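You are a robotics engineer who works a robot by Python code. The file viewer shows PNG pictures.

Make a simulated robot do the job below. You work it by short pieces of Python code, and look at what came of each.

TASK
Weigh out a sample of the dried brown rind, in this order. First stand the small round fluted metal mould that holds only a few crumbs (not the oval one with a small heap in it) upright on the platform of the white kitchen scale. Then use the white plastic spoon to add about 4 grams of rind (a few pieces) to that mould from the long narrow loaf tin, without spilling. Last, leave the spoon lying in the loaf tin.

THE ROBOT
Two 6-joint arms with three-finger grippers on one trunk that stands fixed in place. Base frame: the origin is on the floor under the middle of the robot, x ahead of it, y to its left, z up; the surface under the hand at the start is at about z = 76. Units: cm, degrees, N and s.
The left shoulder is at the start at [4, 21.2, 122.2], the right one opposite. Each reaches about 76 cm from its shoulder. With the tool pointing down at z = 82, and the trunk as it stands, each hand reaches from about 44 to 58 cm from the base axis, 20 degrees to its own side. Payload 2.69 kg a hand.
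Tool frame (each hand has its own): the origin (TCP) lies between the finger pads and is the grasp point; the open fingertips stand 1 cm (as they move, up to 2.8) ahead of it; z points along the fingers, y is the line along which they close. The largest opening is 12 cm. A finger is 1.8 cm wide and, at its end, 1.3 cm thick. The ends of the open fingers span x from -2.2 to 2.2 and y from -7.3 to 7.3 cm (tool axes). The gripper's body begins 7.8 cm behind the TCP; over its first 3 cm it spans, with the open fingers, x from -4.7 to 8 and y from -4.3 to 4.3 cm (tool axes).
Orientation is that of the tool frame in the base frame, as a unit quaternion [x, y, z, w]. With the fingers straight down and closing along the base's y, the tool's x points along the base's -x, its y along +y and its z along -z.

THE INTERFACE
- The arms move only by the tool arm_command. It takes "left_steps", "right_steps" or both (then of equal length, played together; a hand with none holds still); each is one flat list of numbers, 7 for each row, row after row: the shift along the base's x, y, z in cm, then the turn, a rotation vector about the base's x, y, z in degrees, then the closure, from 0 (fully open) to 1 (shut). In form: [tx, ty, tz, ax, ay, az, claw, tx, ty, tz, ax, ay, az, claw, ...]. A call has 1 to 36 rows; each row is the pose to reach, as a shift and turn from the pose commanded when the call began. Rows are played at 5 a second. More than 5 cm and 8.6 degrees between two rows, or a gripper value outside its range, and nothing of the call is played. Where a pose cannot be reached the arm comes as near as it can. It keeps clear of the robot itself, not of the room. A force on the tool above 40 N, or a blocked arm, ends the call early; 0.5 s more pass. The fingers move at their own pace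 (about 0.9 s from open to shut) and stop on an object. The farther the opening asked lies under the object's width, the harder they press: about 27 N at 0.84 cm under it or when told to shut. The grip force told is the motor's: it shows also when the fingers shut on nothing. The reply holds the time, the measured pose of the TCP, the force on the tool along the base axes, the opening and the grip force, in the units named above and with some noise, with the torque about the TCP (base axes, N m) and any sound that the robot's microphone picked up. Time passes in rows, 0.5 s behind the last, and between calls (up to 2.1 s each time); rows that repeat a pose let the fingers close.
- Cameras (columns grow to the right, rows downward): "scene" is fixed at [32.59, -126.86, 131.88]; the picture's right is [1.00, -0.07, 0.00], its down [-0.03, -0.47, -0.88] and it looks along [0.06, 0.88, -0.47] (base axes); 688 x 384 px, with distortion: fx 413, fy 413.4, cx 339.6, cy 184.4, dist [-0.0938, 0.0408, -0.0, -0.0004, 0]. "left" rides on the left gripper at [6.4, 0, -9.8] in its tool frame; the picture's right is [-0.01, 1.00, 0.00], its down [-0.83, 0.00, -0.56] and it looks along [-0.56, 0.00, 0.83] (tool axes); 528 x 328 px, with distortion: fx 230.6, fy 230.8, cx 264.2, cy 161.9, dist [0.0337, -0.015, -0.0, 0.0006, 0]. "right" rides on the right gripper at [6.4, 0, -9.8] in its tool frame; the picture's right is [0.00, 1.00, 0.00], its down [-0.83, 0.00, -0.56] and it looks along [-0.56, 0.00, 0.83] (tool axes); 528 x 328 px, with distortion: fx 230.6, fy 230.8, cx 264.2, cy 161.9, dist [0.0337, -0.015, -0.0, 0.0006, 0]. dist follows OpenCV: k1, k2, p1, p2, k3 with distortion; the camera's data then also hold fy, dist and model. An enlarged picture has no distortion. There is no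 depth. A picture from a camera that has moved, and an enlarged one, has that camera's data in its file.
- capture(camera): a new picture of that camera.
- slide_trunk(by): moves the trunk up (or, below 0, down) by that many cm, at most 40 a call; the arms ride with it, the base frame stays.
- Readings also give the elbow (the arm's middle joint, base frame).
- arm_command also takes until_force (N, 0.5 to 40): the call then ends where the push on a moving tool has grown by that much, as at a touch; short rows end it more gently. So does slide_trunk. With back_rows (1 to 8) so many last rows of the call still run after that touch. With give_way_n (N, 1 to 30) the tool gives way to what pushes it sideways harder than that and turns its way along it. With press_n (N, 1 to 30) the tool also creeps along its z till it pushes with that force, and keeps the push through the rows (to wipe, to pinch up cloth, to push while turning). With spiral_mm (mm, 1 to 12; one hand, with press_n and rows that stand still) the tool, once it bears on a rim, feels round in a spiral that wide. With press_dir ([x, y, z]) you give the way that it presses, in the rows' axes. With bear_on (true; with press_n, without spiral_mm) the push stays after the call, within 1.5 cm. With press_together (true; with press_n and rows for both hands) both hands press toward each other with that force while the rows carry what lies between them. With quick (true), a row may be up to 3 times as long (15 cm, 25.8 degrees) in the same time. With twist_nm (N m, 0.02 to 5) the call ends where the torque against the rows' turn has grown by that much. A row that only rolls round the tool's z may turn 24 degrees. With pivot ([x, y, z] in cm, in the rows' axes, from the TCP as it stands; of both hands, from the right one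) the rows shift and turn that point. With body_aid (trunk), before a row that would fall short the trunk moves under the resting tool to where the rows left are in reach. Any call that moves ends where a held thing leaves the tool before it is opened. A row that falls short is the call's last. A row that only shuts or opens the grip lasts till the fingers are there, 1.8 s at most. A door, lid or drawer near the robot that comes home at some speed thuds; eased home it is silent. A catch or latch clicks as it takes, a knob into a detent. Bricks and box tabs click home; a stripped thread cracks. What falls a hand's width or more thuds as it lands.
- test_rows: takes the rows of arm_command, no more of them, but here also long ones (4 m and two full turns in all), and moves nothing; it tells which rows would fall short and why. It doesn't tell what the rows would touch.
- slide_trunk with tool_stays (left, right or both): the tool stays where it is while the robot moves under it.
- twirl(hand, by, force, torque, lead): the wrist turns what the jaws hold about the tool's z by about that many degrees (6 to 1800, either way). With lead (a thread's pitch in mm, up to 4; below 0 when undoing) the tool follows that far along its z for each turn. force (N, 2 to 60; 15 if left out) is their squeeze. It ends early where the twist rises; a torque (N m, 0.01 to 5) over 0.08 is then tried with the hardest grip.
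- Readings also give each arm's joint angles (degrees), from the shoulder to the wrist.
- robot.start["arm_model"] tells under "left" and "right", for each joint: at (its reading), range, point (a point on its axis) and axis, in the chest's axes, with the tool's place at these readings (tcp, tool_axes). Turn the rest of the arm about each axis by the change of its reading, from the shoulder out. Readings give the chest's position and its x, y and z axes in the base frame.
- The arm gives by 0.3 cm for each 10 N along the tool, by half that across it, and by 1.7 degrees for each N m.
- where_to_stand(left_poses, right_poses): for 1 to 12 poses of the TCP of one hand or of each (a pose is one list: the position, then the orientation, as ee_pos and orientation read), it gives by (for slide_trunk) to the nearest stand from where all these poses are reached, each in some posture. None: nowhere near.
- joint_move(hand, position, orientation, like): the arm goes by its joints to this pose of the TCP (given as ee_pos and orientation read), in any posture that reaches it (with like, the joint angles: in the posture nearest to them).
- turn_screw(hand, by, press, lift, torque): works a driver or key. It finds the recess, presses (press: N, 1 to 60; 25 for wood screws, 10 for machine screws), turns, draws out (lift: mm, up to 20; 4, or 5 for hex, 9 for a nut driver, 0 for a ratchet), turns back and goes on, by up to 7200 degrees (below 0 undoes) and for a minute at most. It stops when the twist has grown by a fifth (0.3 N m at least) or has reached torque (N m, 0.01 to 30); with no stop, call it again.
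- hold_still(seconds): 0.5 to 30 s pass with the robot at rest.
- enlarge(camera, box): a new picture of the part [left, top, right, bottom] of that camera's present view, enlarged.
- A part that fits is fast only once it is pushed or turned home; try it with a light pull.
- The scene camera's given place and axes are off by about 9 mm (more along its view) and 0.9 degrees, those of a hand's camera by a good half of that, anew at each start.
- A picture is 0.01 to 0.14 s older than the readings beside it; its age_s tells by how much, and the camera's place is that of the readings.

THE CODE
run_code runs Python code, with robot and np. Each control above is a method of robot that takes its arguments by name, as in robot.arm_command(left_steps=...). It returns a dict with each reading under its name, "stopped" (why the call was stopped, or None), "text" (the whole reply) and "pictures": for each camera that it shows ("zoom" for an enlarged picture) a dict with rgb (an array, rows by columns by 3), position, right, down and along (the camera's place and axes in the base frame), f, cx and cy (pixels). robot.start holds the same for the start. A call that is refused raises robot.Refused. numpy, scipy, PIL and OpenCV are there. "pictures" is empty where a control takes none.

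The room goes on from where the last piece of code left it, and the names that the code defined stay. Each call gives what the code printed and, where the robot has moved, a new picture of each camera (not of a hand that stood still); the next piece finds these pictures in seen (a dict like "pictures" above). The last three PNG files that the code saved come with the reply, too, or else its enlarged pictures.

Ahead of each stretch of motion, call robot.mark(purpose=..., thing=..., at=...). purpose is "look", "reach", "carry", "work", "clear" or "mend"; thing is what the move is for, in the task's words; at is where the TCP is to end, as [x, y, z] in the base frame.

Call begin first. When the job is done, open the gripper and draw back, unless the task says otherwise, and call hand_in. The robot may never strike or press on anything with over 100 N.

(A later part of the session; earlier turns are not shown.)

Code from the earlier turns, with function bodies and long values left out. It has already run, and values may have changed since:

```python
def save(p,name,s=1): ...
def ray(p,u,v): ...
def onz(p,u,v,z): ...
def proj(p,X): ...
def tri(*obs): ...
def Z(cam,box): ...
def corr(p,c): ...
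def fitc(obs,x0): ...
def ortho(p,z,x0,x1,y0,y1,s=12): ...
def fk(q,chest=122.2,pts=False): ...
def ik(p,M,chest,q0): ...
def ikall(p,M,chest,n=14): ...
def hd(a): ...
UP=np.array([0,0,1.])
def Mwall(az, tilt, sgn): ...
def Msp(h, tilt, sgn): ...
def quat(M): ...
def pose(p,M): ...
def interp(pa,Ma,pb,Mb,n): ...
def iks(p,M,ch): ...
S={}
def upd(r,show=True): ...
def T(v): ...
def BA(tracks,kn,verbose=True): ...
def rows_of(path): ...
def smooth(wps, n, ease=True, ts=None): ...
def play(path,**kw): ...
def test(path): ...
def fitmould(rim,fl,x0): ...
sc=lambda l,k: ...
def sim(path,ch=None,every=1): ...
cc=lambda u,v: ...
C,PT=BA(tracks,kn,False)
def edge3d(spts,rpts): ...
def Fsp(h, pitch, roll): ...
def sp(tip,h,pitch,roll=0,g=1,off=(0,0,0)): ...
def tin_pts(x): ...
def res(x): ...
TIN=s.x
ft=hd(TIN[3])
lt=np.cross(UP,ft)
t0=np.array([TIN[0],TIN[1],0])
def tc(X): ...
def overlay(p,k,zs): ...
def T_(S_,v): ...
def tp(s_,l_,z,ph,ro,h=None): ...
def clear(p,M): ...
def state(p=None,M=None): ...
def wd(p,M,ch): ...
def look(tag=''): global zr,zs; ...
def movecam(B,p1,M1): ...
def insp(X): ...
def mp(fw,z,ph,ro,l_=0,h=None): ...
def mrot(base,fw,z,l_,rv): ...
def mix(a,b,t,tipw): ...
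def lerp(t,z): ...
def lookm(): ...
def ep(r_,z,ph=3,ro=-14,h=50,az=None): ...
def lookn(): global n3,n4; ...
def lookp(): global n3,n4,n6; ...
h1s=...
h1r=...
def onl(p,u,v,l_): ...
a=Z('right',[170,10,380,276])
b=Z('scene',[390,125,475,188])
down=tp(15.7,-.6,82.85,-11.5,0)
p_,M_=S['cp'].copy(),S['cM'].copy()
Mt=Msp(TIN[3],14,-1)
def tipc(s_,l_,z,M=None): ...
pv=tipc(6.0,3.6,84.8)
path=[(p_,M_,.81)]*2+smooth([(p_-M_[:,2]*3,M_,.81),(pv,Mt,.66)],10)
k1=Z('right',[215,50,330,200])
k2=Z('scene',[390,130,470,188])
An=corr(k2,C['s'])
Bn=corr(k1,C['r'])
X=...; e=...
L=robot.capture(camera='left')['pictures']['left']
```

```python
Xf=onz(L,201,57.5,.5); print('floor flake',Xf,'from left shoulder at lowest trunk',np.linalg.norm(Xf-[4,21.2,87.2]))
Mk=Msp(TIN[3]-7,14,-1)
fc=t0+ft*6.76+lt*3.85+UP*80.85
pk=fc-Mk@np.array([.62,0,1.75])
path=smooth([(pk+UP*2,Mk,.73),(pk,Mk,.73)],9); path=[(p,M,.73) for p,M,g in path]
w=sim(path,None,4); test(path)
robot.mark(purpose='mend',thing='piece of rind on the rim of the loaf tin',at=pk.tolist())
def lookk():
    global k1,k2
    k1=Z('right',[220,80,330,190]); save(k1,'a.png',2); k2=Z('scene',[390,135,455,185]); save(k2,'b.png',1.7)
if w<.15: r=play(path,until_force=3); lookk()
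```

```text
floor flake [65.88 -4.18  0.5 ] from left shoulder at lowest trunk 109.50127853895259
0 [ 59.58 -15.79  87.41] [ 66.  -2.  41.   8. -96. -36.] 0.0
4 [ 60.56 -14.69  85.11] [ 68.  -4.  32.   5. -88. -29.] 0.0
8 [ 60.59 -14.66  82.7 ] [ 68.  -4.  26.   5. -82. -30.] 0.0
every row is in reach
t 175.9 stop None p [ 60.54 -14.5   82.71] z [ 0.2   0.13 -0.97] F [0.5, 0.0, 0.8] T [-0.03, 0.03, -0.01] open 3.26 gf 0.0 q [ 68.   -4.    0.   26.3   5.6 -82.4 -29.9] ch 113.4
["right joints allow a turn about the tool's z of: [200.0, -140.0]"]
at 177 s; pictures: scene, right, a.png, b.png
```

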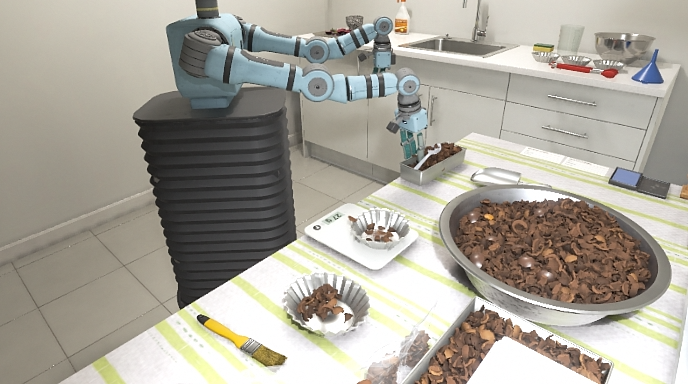

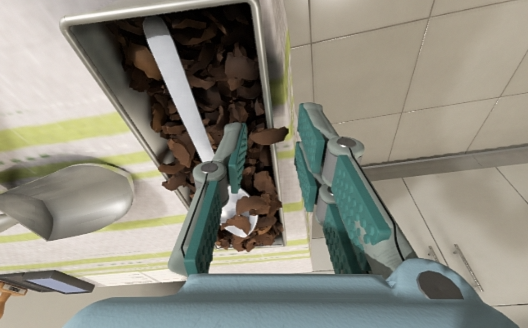

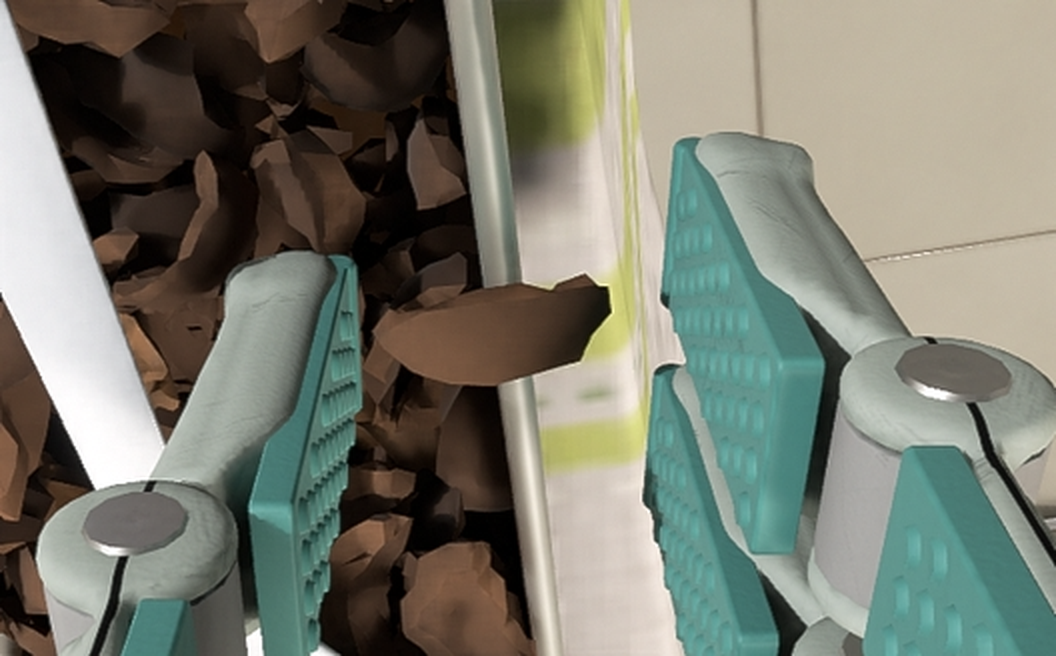

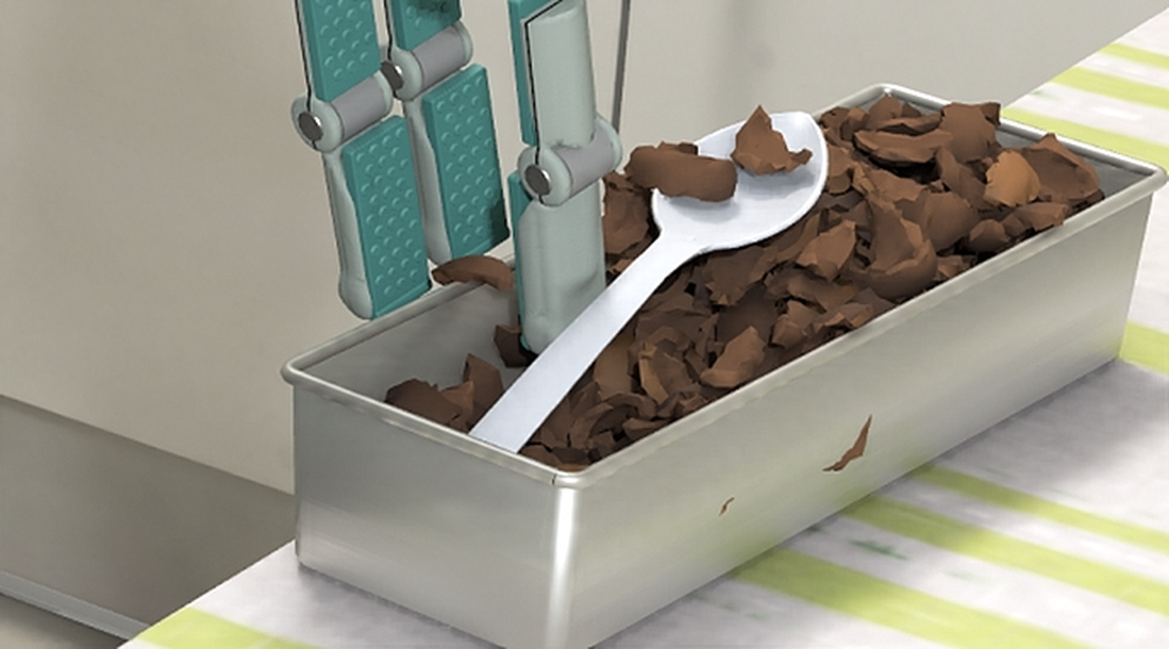

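```python
p1=pk-Mk[:,1]*.22+Mk[:,0]*.13
r=play([(p1,Mk,.77),(p1,Mk,.80),(p1,Mk,.835),(p1,Mk,.835)]); lookk()
```

```text
t 178.9 stop None p [ 60.56 -14.72  82.65] z [ 0.2   0.14 -0.97] F [0.5, -0.1, 0.5] T [-0.05, -0.02, -0.01] open 1.91 gf 0.0 q [ 68.3  -3.8   0.   25.7   5.8 -82.1 -30.1] ch 113.4
["right joints allow a turn about the tool's z of: [200.0, -140.0]"]
at 179 s; pictures: scene, right, a.png, b.png
```

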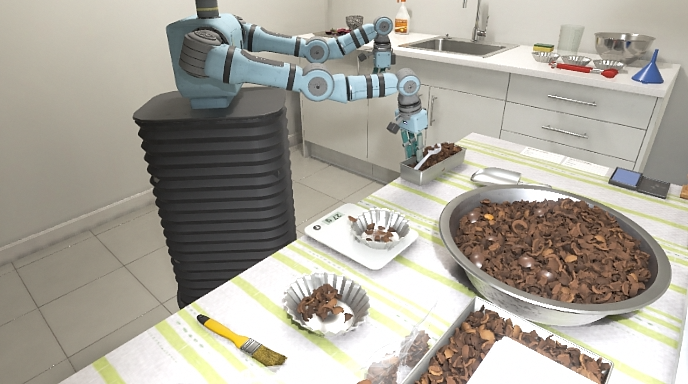

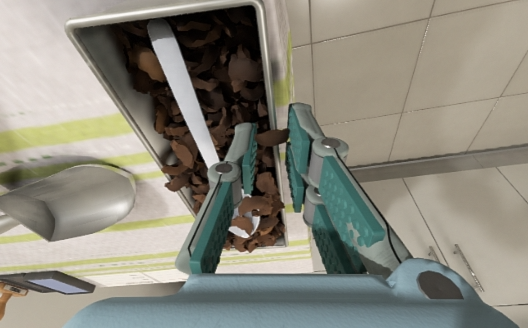

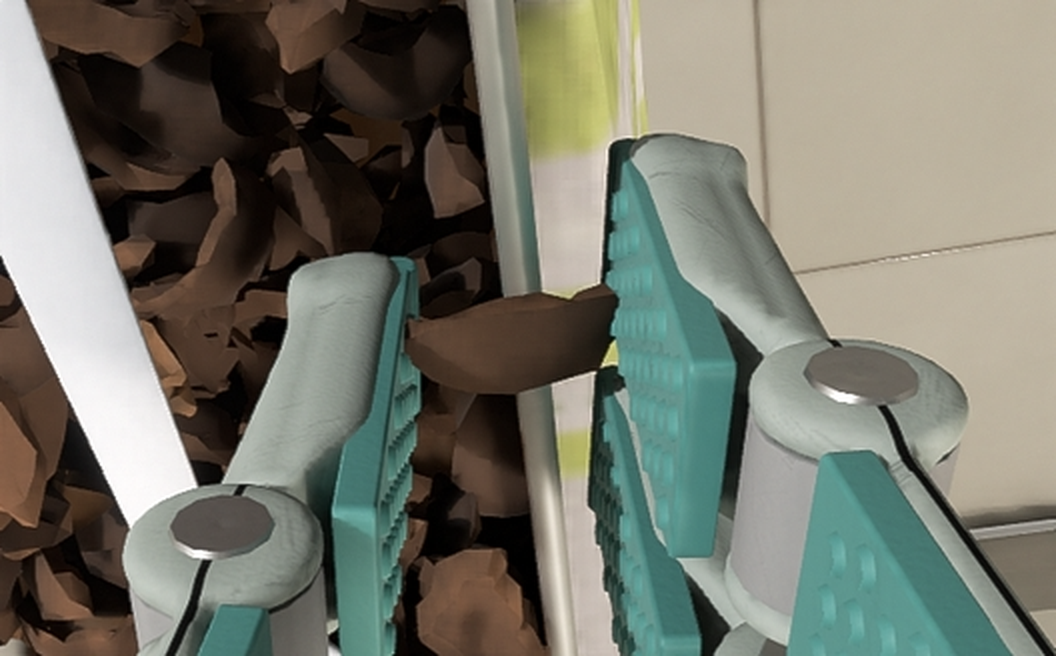

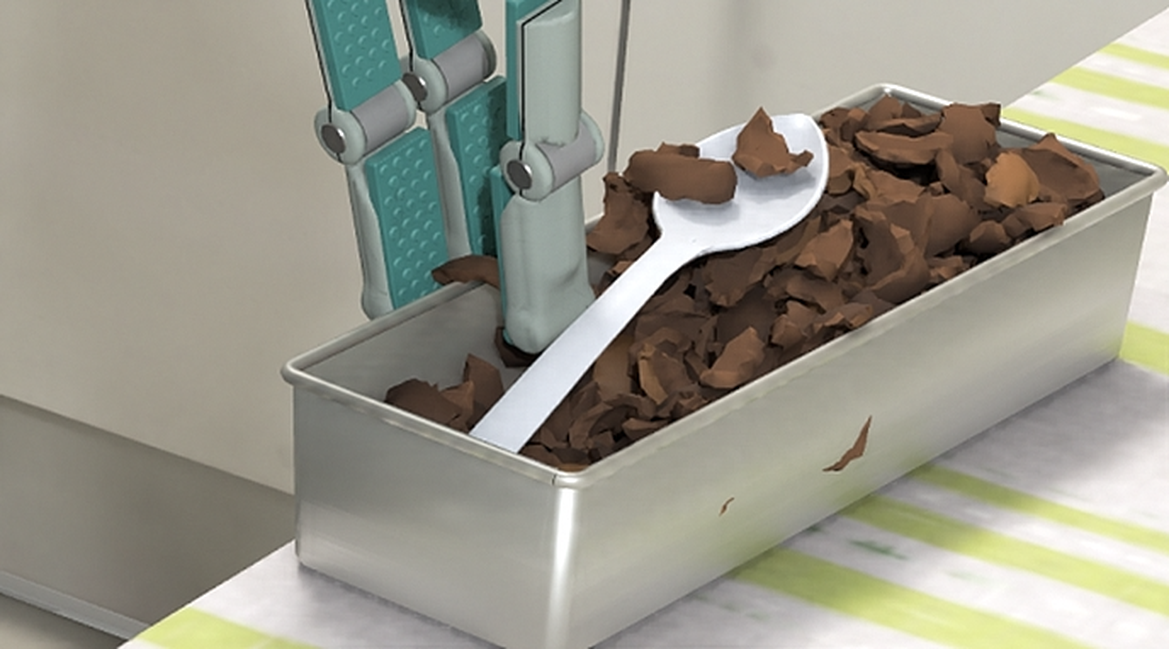

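```python
r=play([(p1,Mk,.87),(p1,Mk,.87)]); lookk()
```

```text
t 179.9 stop None p [ 60.59 -14.71  82.63] z [ 0.2   0.14 -0.97] F [0.3, 0.5, 0.1] T [0.0, 0.01, -0.01] open 1.52 gf 0.2 q [ 68.5  -3.8   0.   25.1   5.8 -81.7 -30.2] ch 113.4
["right joints allow a turn about the tool's z of: [200.0, -140.0]"]
at 180 s; pictures: scene, right, a.png, b.png
```

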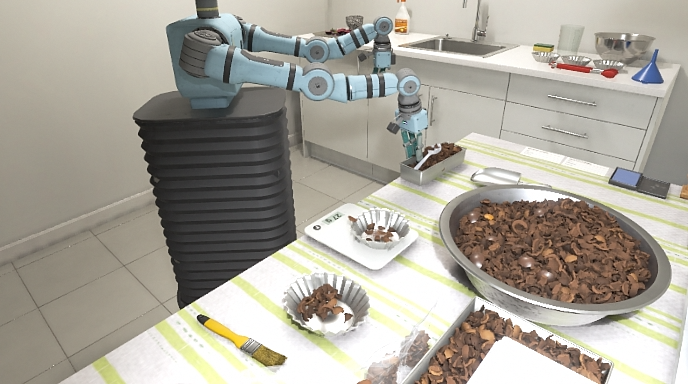

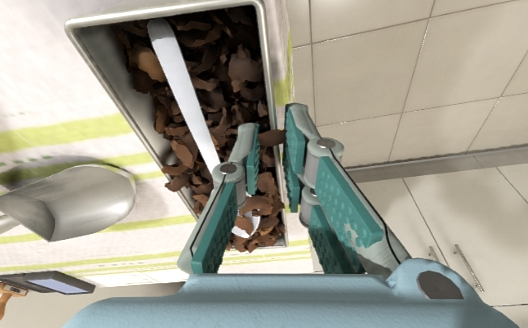

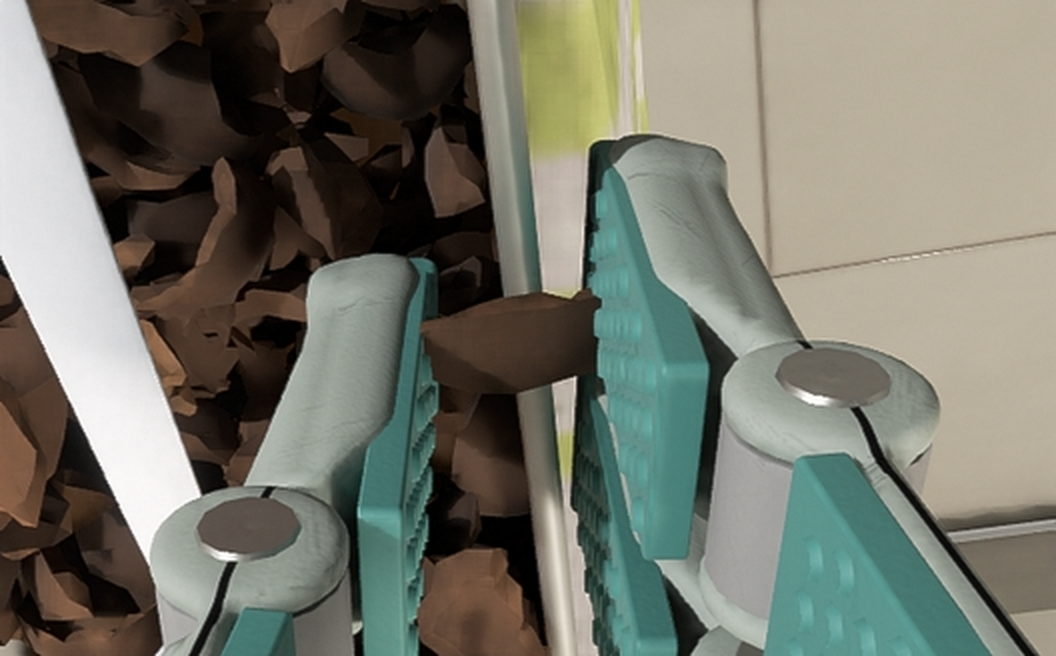

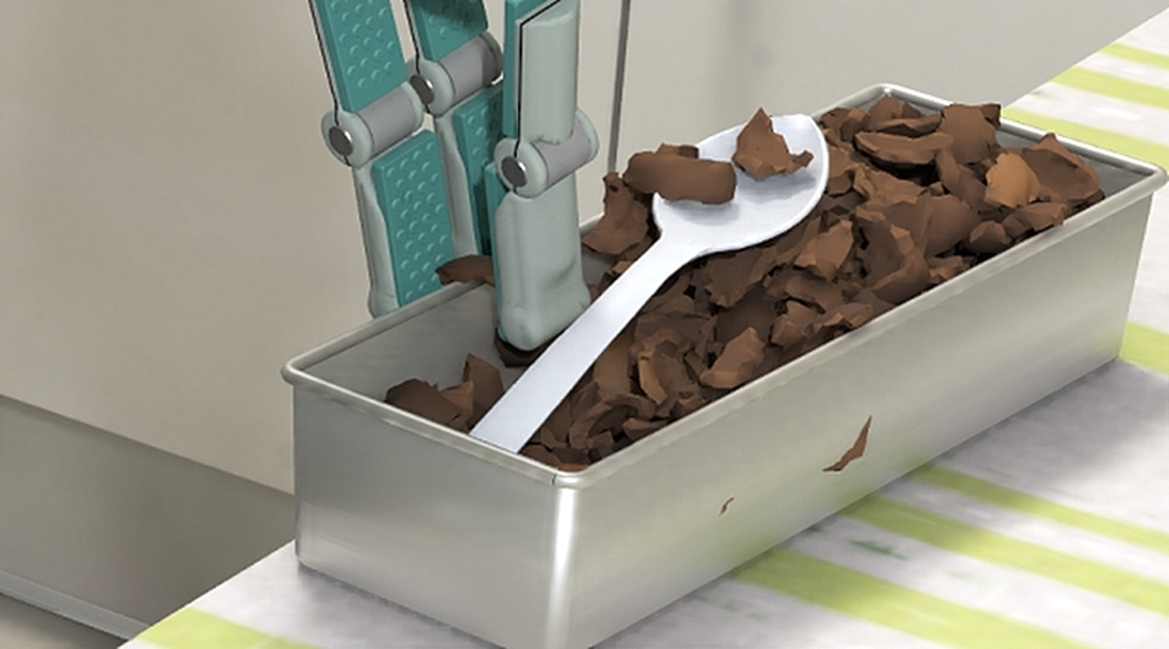

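```python
r=play(smooth([(p1+UP*.8,Mk,.87)],4)); lookk()
```

```text
t 181.3 stop None p [ 60.69 -14.85  83.58] z [ 0.2   0.14 -0.97] F [-0.3, -0.4, 0.5] T [0.0, -0.02, -0.01] open 1.52 gf 0.1 q [ 68.4  -3.8   0.   27.6   5.8 -84.  -29.9] ch 113.4
["right joints allow a turn about the tool's z of: [200.0, -140.0]"]
at 182 s; pictures: scene, right, a.png, b.png
```

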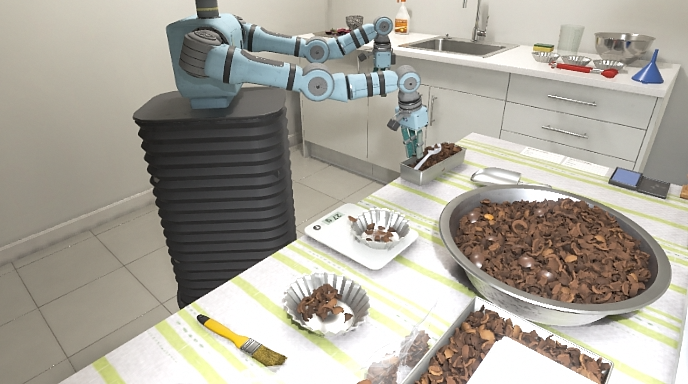

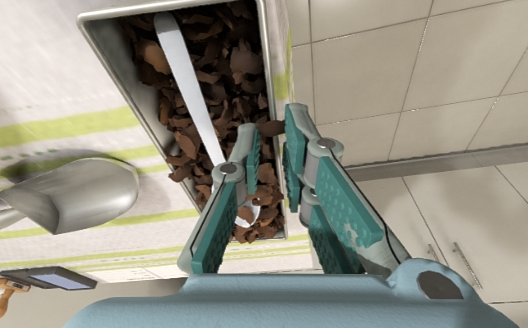

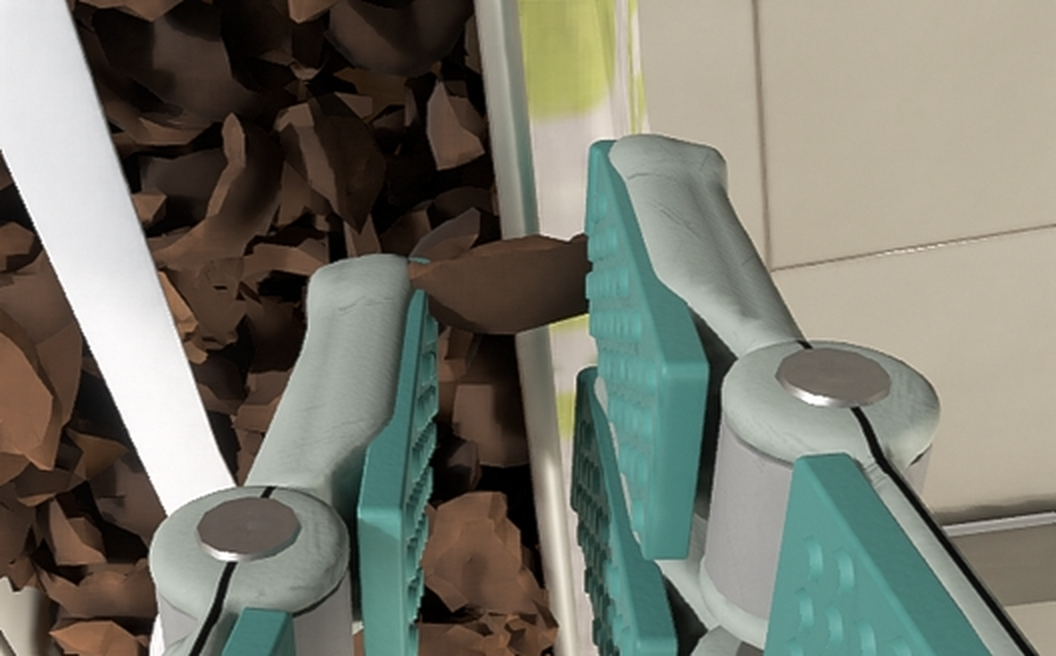

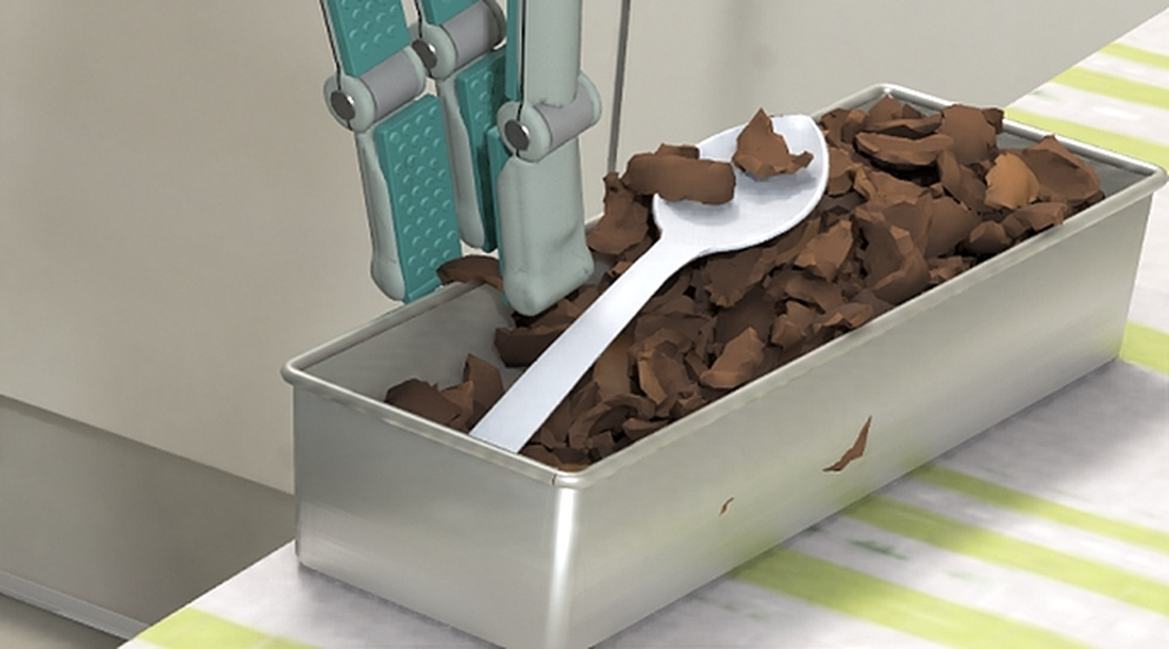

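```python
Mk=Msp(TIN[3]-1.5,13,-1)
fc=t0+ft*6.74+lt*3.72+UP*81.05
p1=fc-Mk@np.array([.55,0,2.0])
path=[(p1,Mk,.87),(p1,Mk,.87),(p1,Mk,.87),(p1,Mk,.91),(p1,Mk,.91)]
w=sim(path,None,5)
r=play(path); lookk()
```

```text
0 [ 60.57 -14.82  83.12] [ 75.  -4.  12.   7. -76. -36.] 0.06
4 [ 60.57 -14.82  83.12] [ 75.  -4.  12.   7. -76. -36.] 0.06
t 183.3 stop None p [ 60.49 -14.69  83.  ] z [ 0.18  0.14 -0.97] F [0.3, -0.1, -0.3] T [0.02, 0.02, 0.02] open 1.05 gf 0.2 q [ 76.7  -3.5   0.    7.7   7.3 -73.9 -36.9] ch 113.64
["right joints allow a turn about the tool's z of: [200.0, -130.0]"]
at 184 s; pictures: scene, right, a.png, b.png
```

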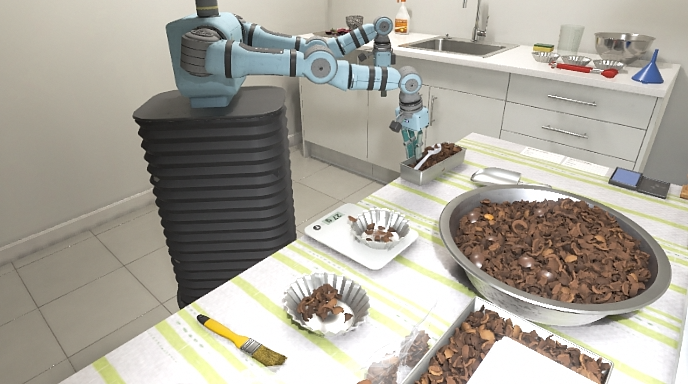

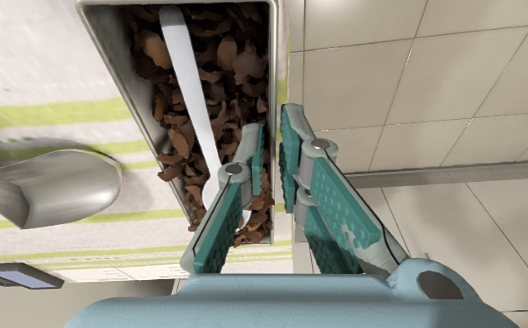

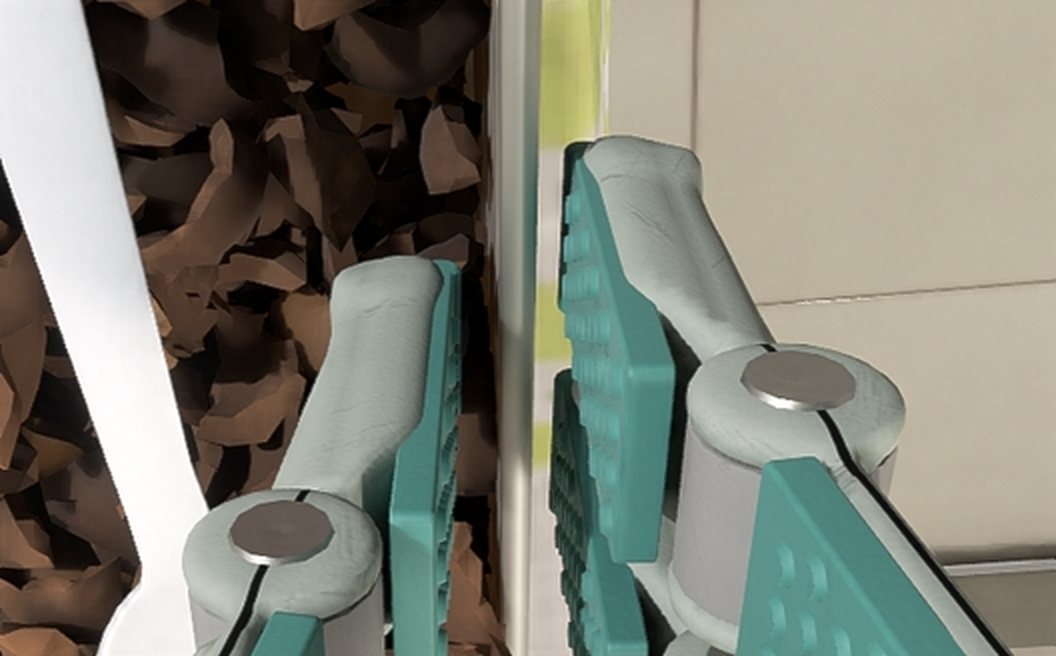

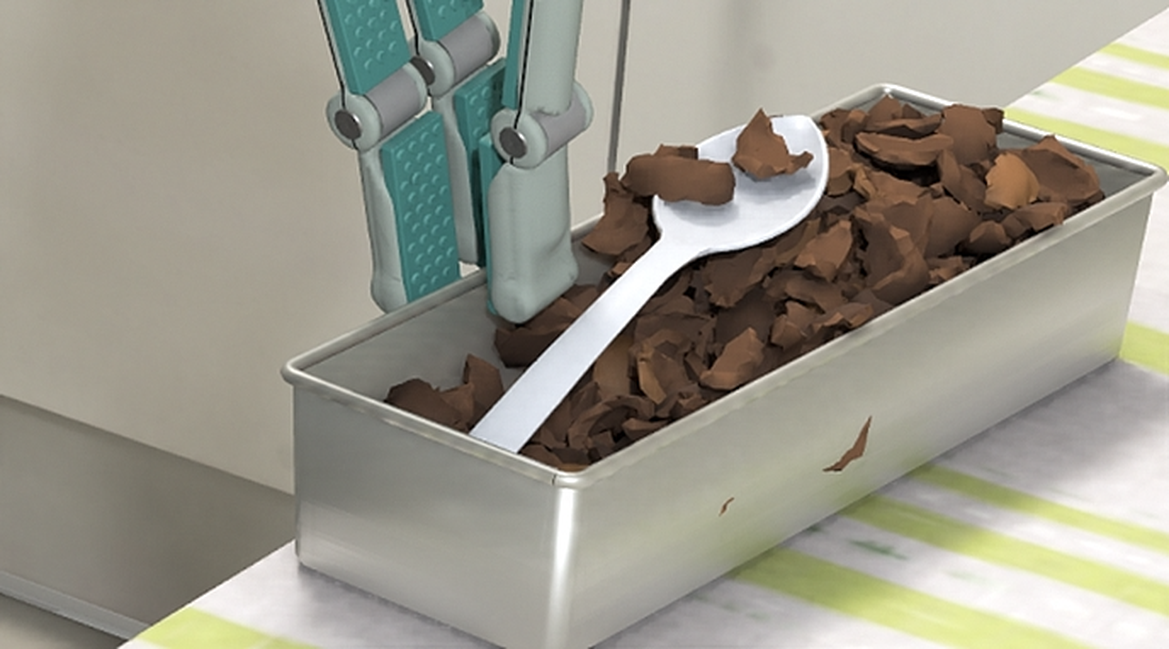

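```python
L=robot.capture(camera='left')['pictures']['left']; save(L,'a.png',2.4)
save(Z('left',[0,0,260,200]),'b.png',2.2)
Rr=robot.capture(camera='right')['pictures']['right']; save(Rr,'c.png',2.4)
print(S['r']['text'])
```

```text
time: 183.3
left_ee_pos: [55.27, 21.32, 91.88]
left_orientation: [0.0, 1.0, 0.0, 0.0]
left_contact_force: [-0.6, 0.2, -0.2]
left_mean force: [-0.14, 0.3, -0.29]
left_torque: [-0.02, 0.0, 0.0]
left_opening: 12.01
left_gripper_force: 0.1
left_joint angles: [70.1, 0.0, 0.0, 45.2, 0.0, -115.3, -0.1]
left_elbow: [32.6, 20.91, 106.29]
right_ee_pos: [60.49, -14.69, 83.0]
right_orientation: [-0.33, 0.937, 0.039, 0.108]
right_contact_force: [0.3, -0.1, -0.3]
right_mean force: [0.14, -0.06, -0.56]
right_torque: [0.02, 0.02, 0.02]
right_opening: 1.05
right_gripper_force: 0.2
right_joint angles: [76.7, -3.5, 0.0, 7.7, 7.3, -73.9, -36.9]
right_elbow: [33.06, -19.3, 109.73]
right joints allow a turn about the tool's z of: [200.0, -130.0]
trunk travel left (down, up): [-26.2, 23.5]
chest position: [0.07, 0.05, 113.64]
chest axes: [[1.0, 0.0, -0.0003], [0.0, 1.0, 0.0], [0.0003, 0.0, 1.0]]
at 184 s; pictures: a.png, b.png, c.png
```

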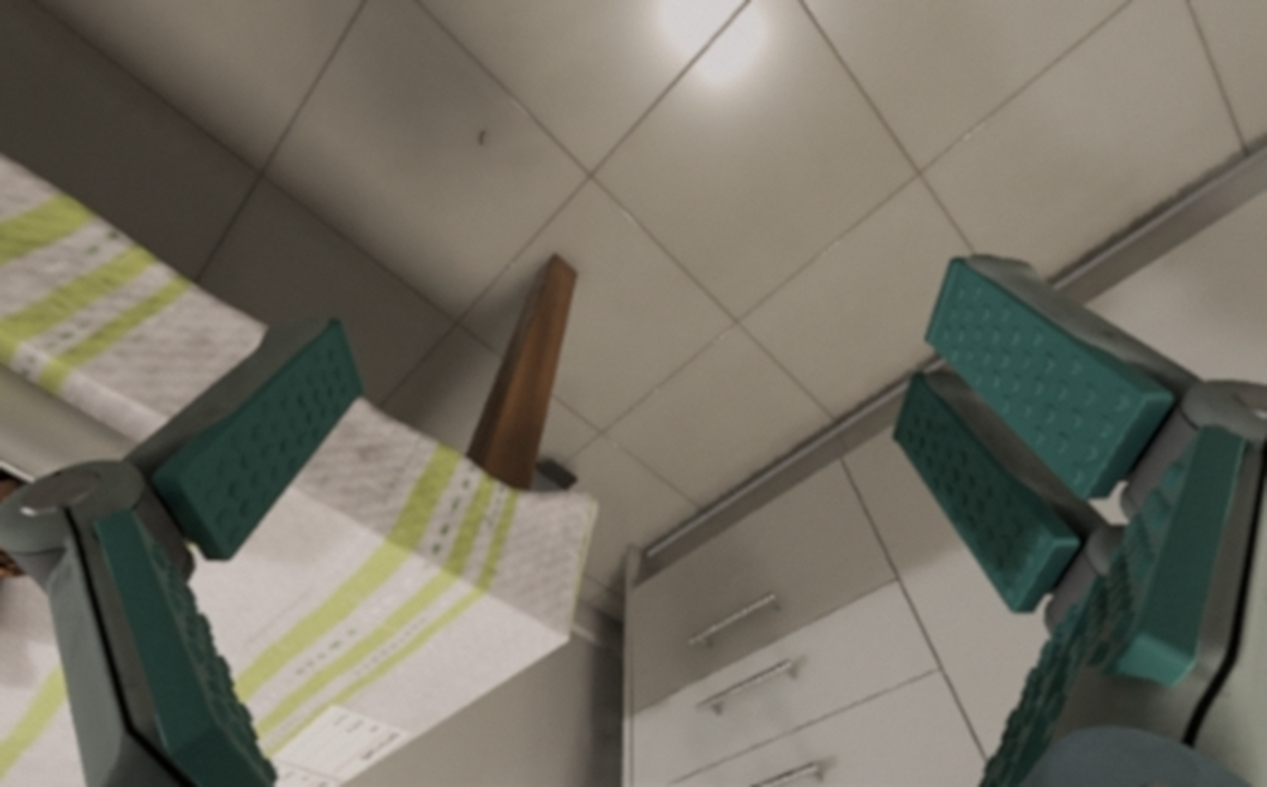

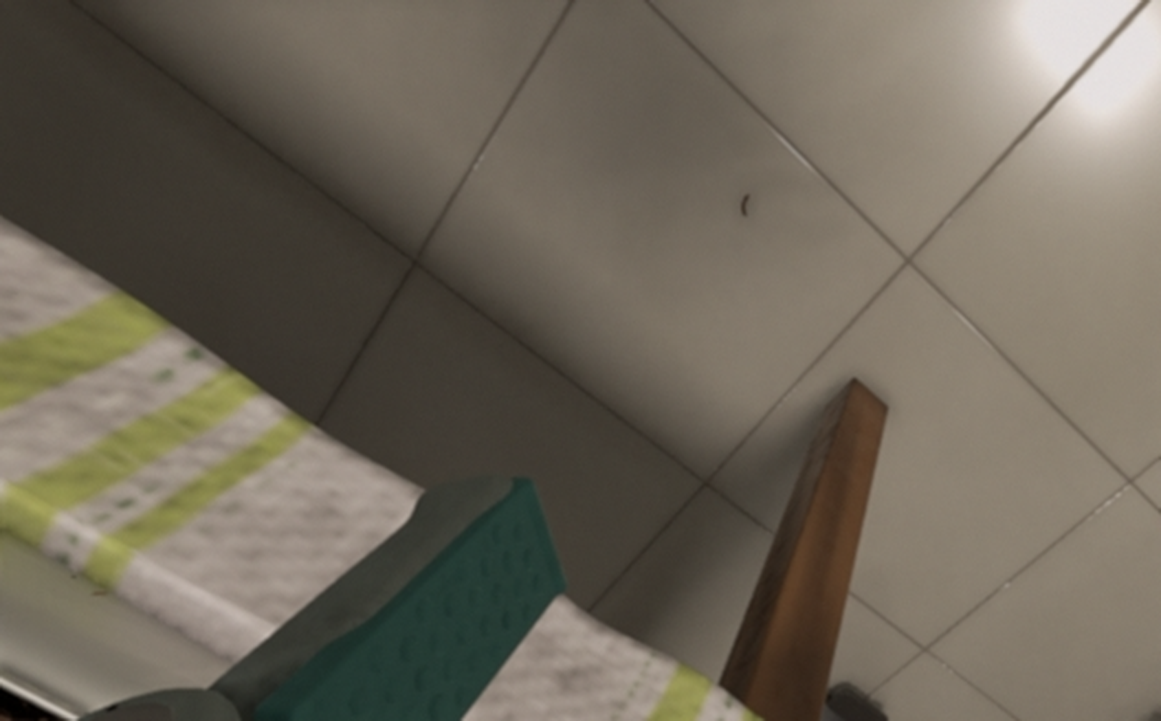

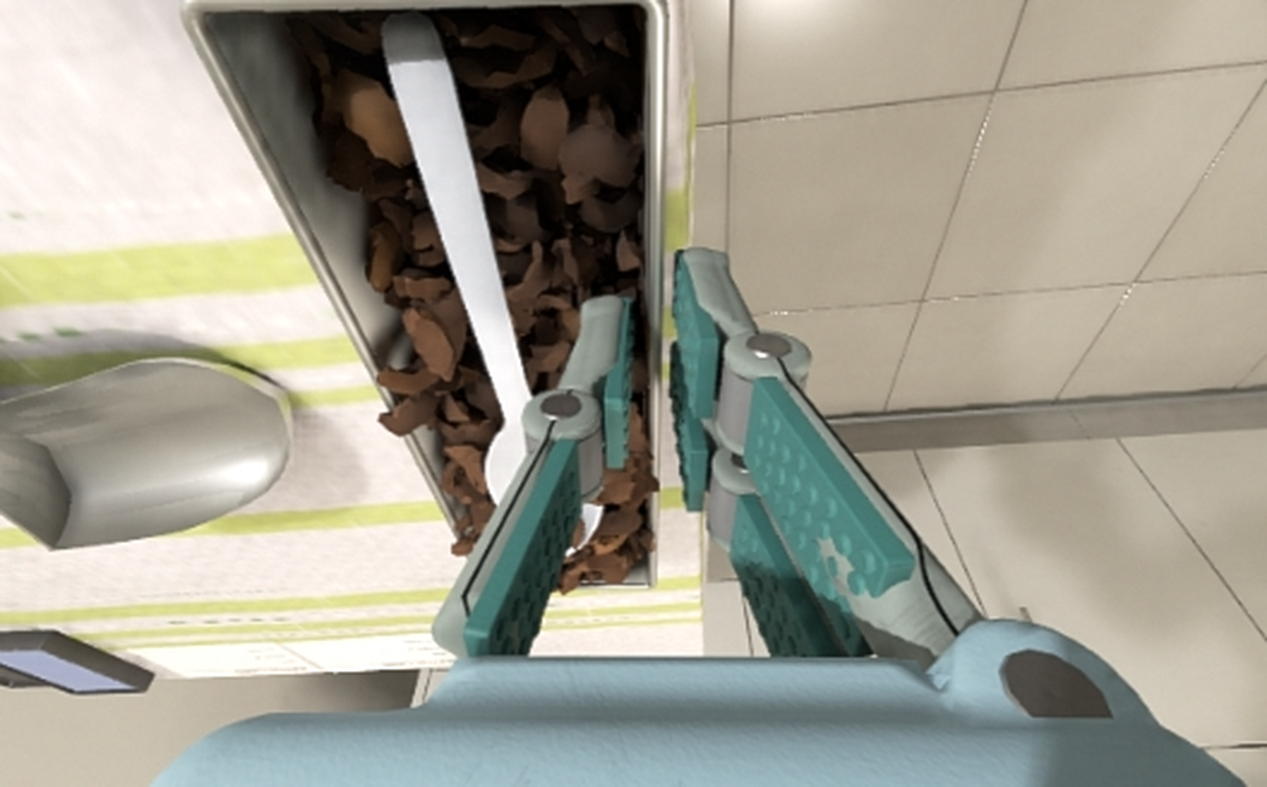

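```python
p_,M_=S['cp'].copy(),S['cM'].copy()
end=np.array([51.,-22.,92.5]); Me=Msp(TIN[3],22,-1)
path=smooth([(p_-M_[:,2]*4.5,M_,.85),(end,Me,0)],13)
test(path)
robot.mark(purpose='clear',thing='loaf tin',at=end.tolist())
r=play(path)
save(Z('right',[170,110,360,260]),'a.png',2.2); save(Z('scene',[295,130,485,275]),'b.png',2); save(Z('scene',[300,195,425,275]),'c.png',1.6)
```

```text
right hand would fall short: row 9, 10, 11, 12, 13 (row 9: joint 5 at its end (1 is at the shoulder); short by 1.0 cm and 1.0 degrees; the last pose is in reach with the trunk moved by 5.0 cm; with body_aid the robot looks for a place from which the rows are in reach)
t 185.8 stop None p [ 55.49 -18.8   91.63] z [ 0.23  0.19 -0.95] F [-0.4, -0.4, 0.1] T [-0.01, 0.04, -0.01] open 7.68 gf 0.0 q [  56.6    2.5    0.    72.3   14.2 -115.   -34. ] ch 113.56
['right hand out of reach, approached as far as the arm can: row 9 (row 9: joint 5 at its end (1 is at the shoulder); short by 0.8 cm and 1.0 degrees)', "right joints allow a turn about the tool's z of: [200.0, -130.0]"]
at 187 s; pictures: scene, right, a.png, b.png, c.png
```

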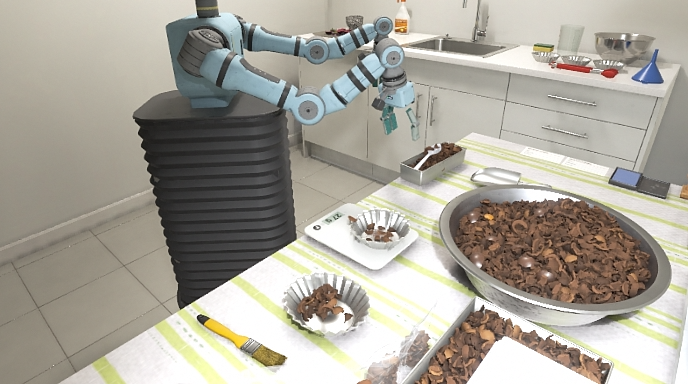

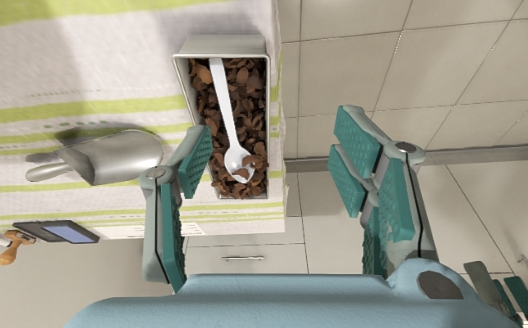

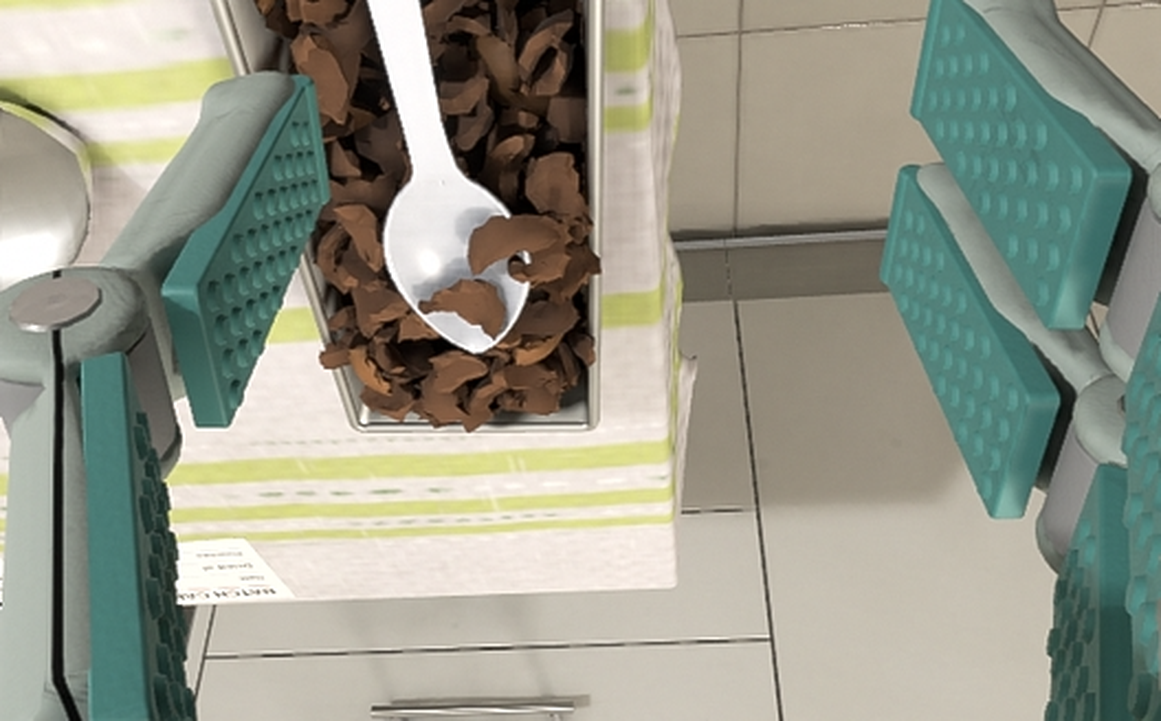

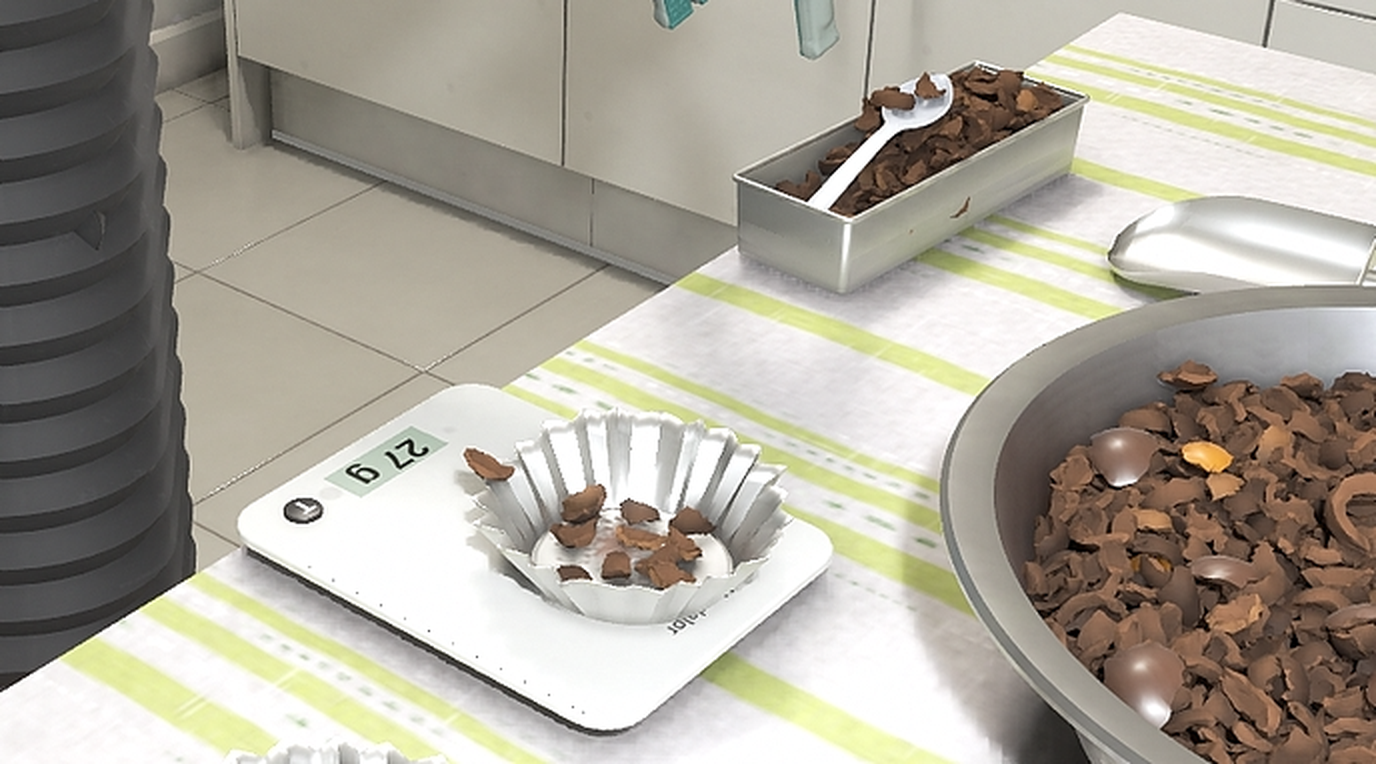

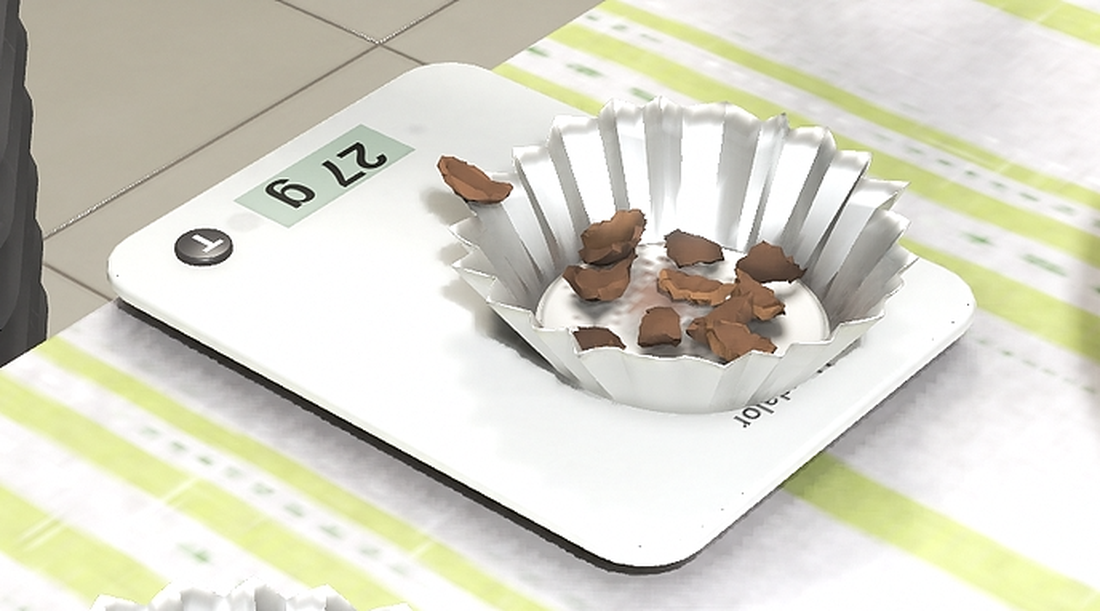

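```python
robot.mark(purpose='clear',thing='loaf tin',at=(S['p']+UP*8.5).tolist())
upd(robot.slide_trunk(by=8.5))
save(Z('scene',[295,130,485,275]),'b.png',1.8); save(Z('right',[150,0,330,170]),'a.png',2)
```

```text
t 188.1 stop None p [ 55.34 -18.9   99.97] z [ 0.23  0.19 -0.96] F [0.6, 0.1, -0.2] T [-0.02, 0.0, -0.02] open 7.68 gf 0.1 q [  56.7    2.5    0.    72.1   14.1 -115.1  -34. ] ch 122.04
at 188 s; pictures: scene, right, left, b.png, a.png
```

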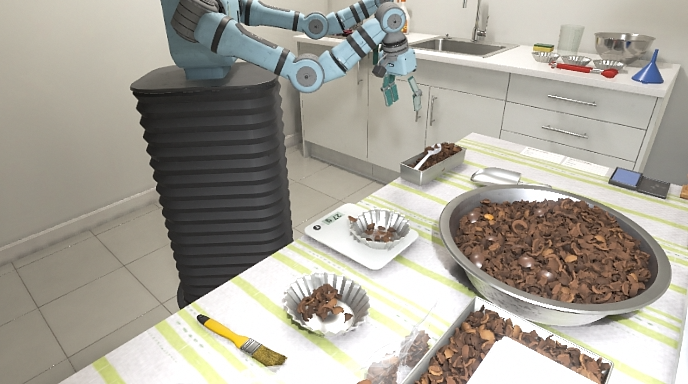

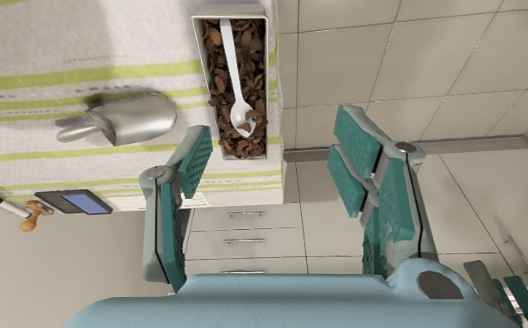

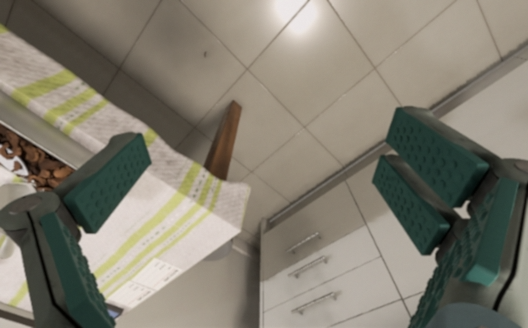

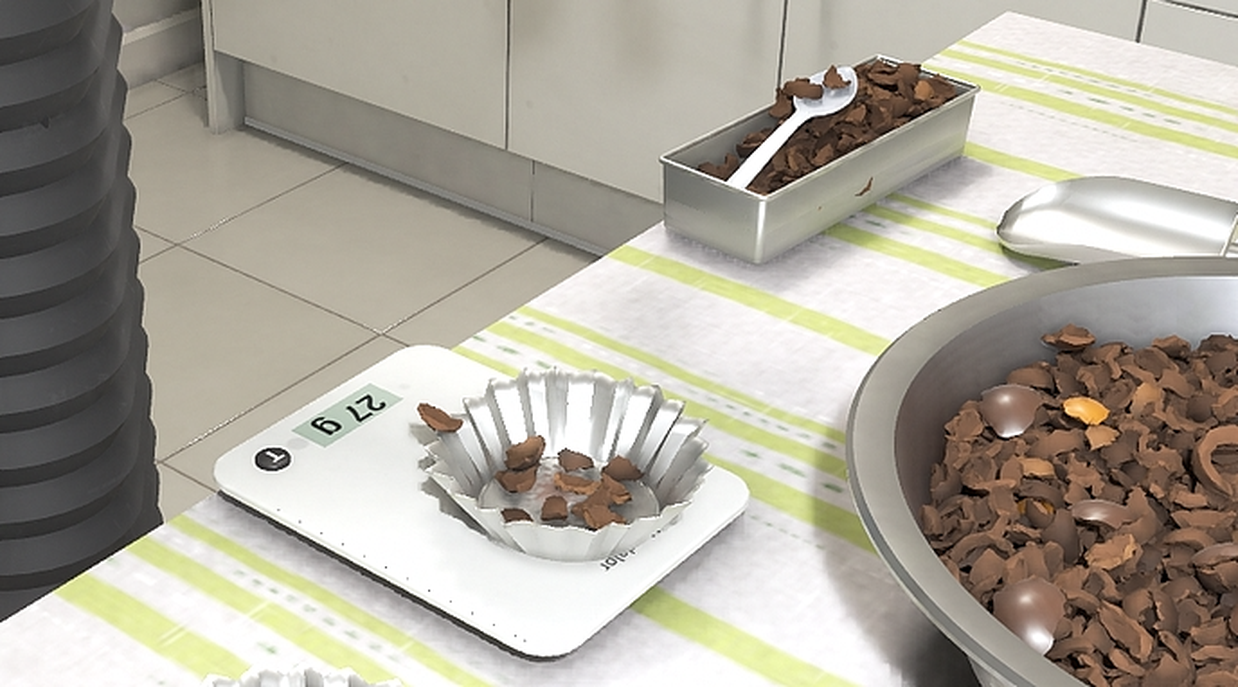

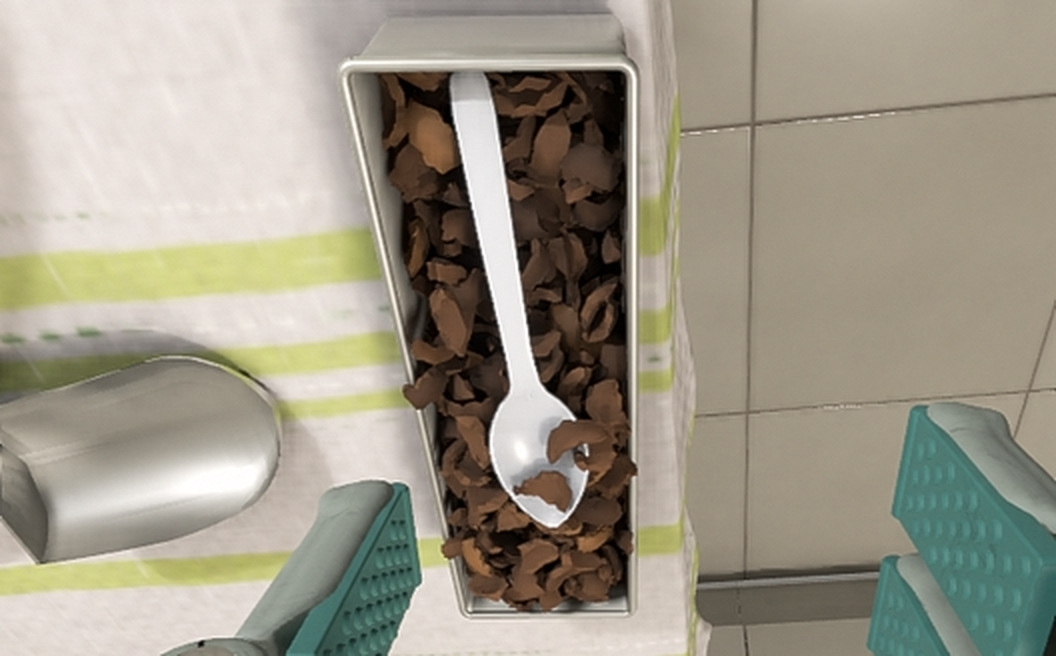

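Request:
hand_in()

```text
Handed in.
```

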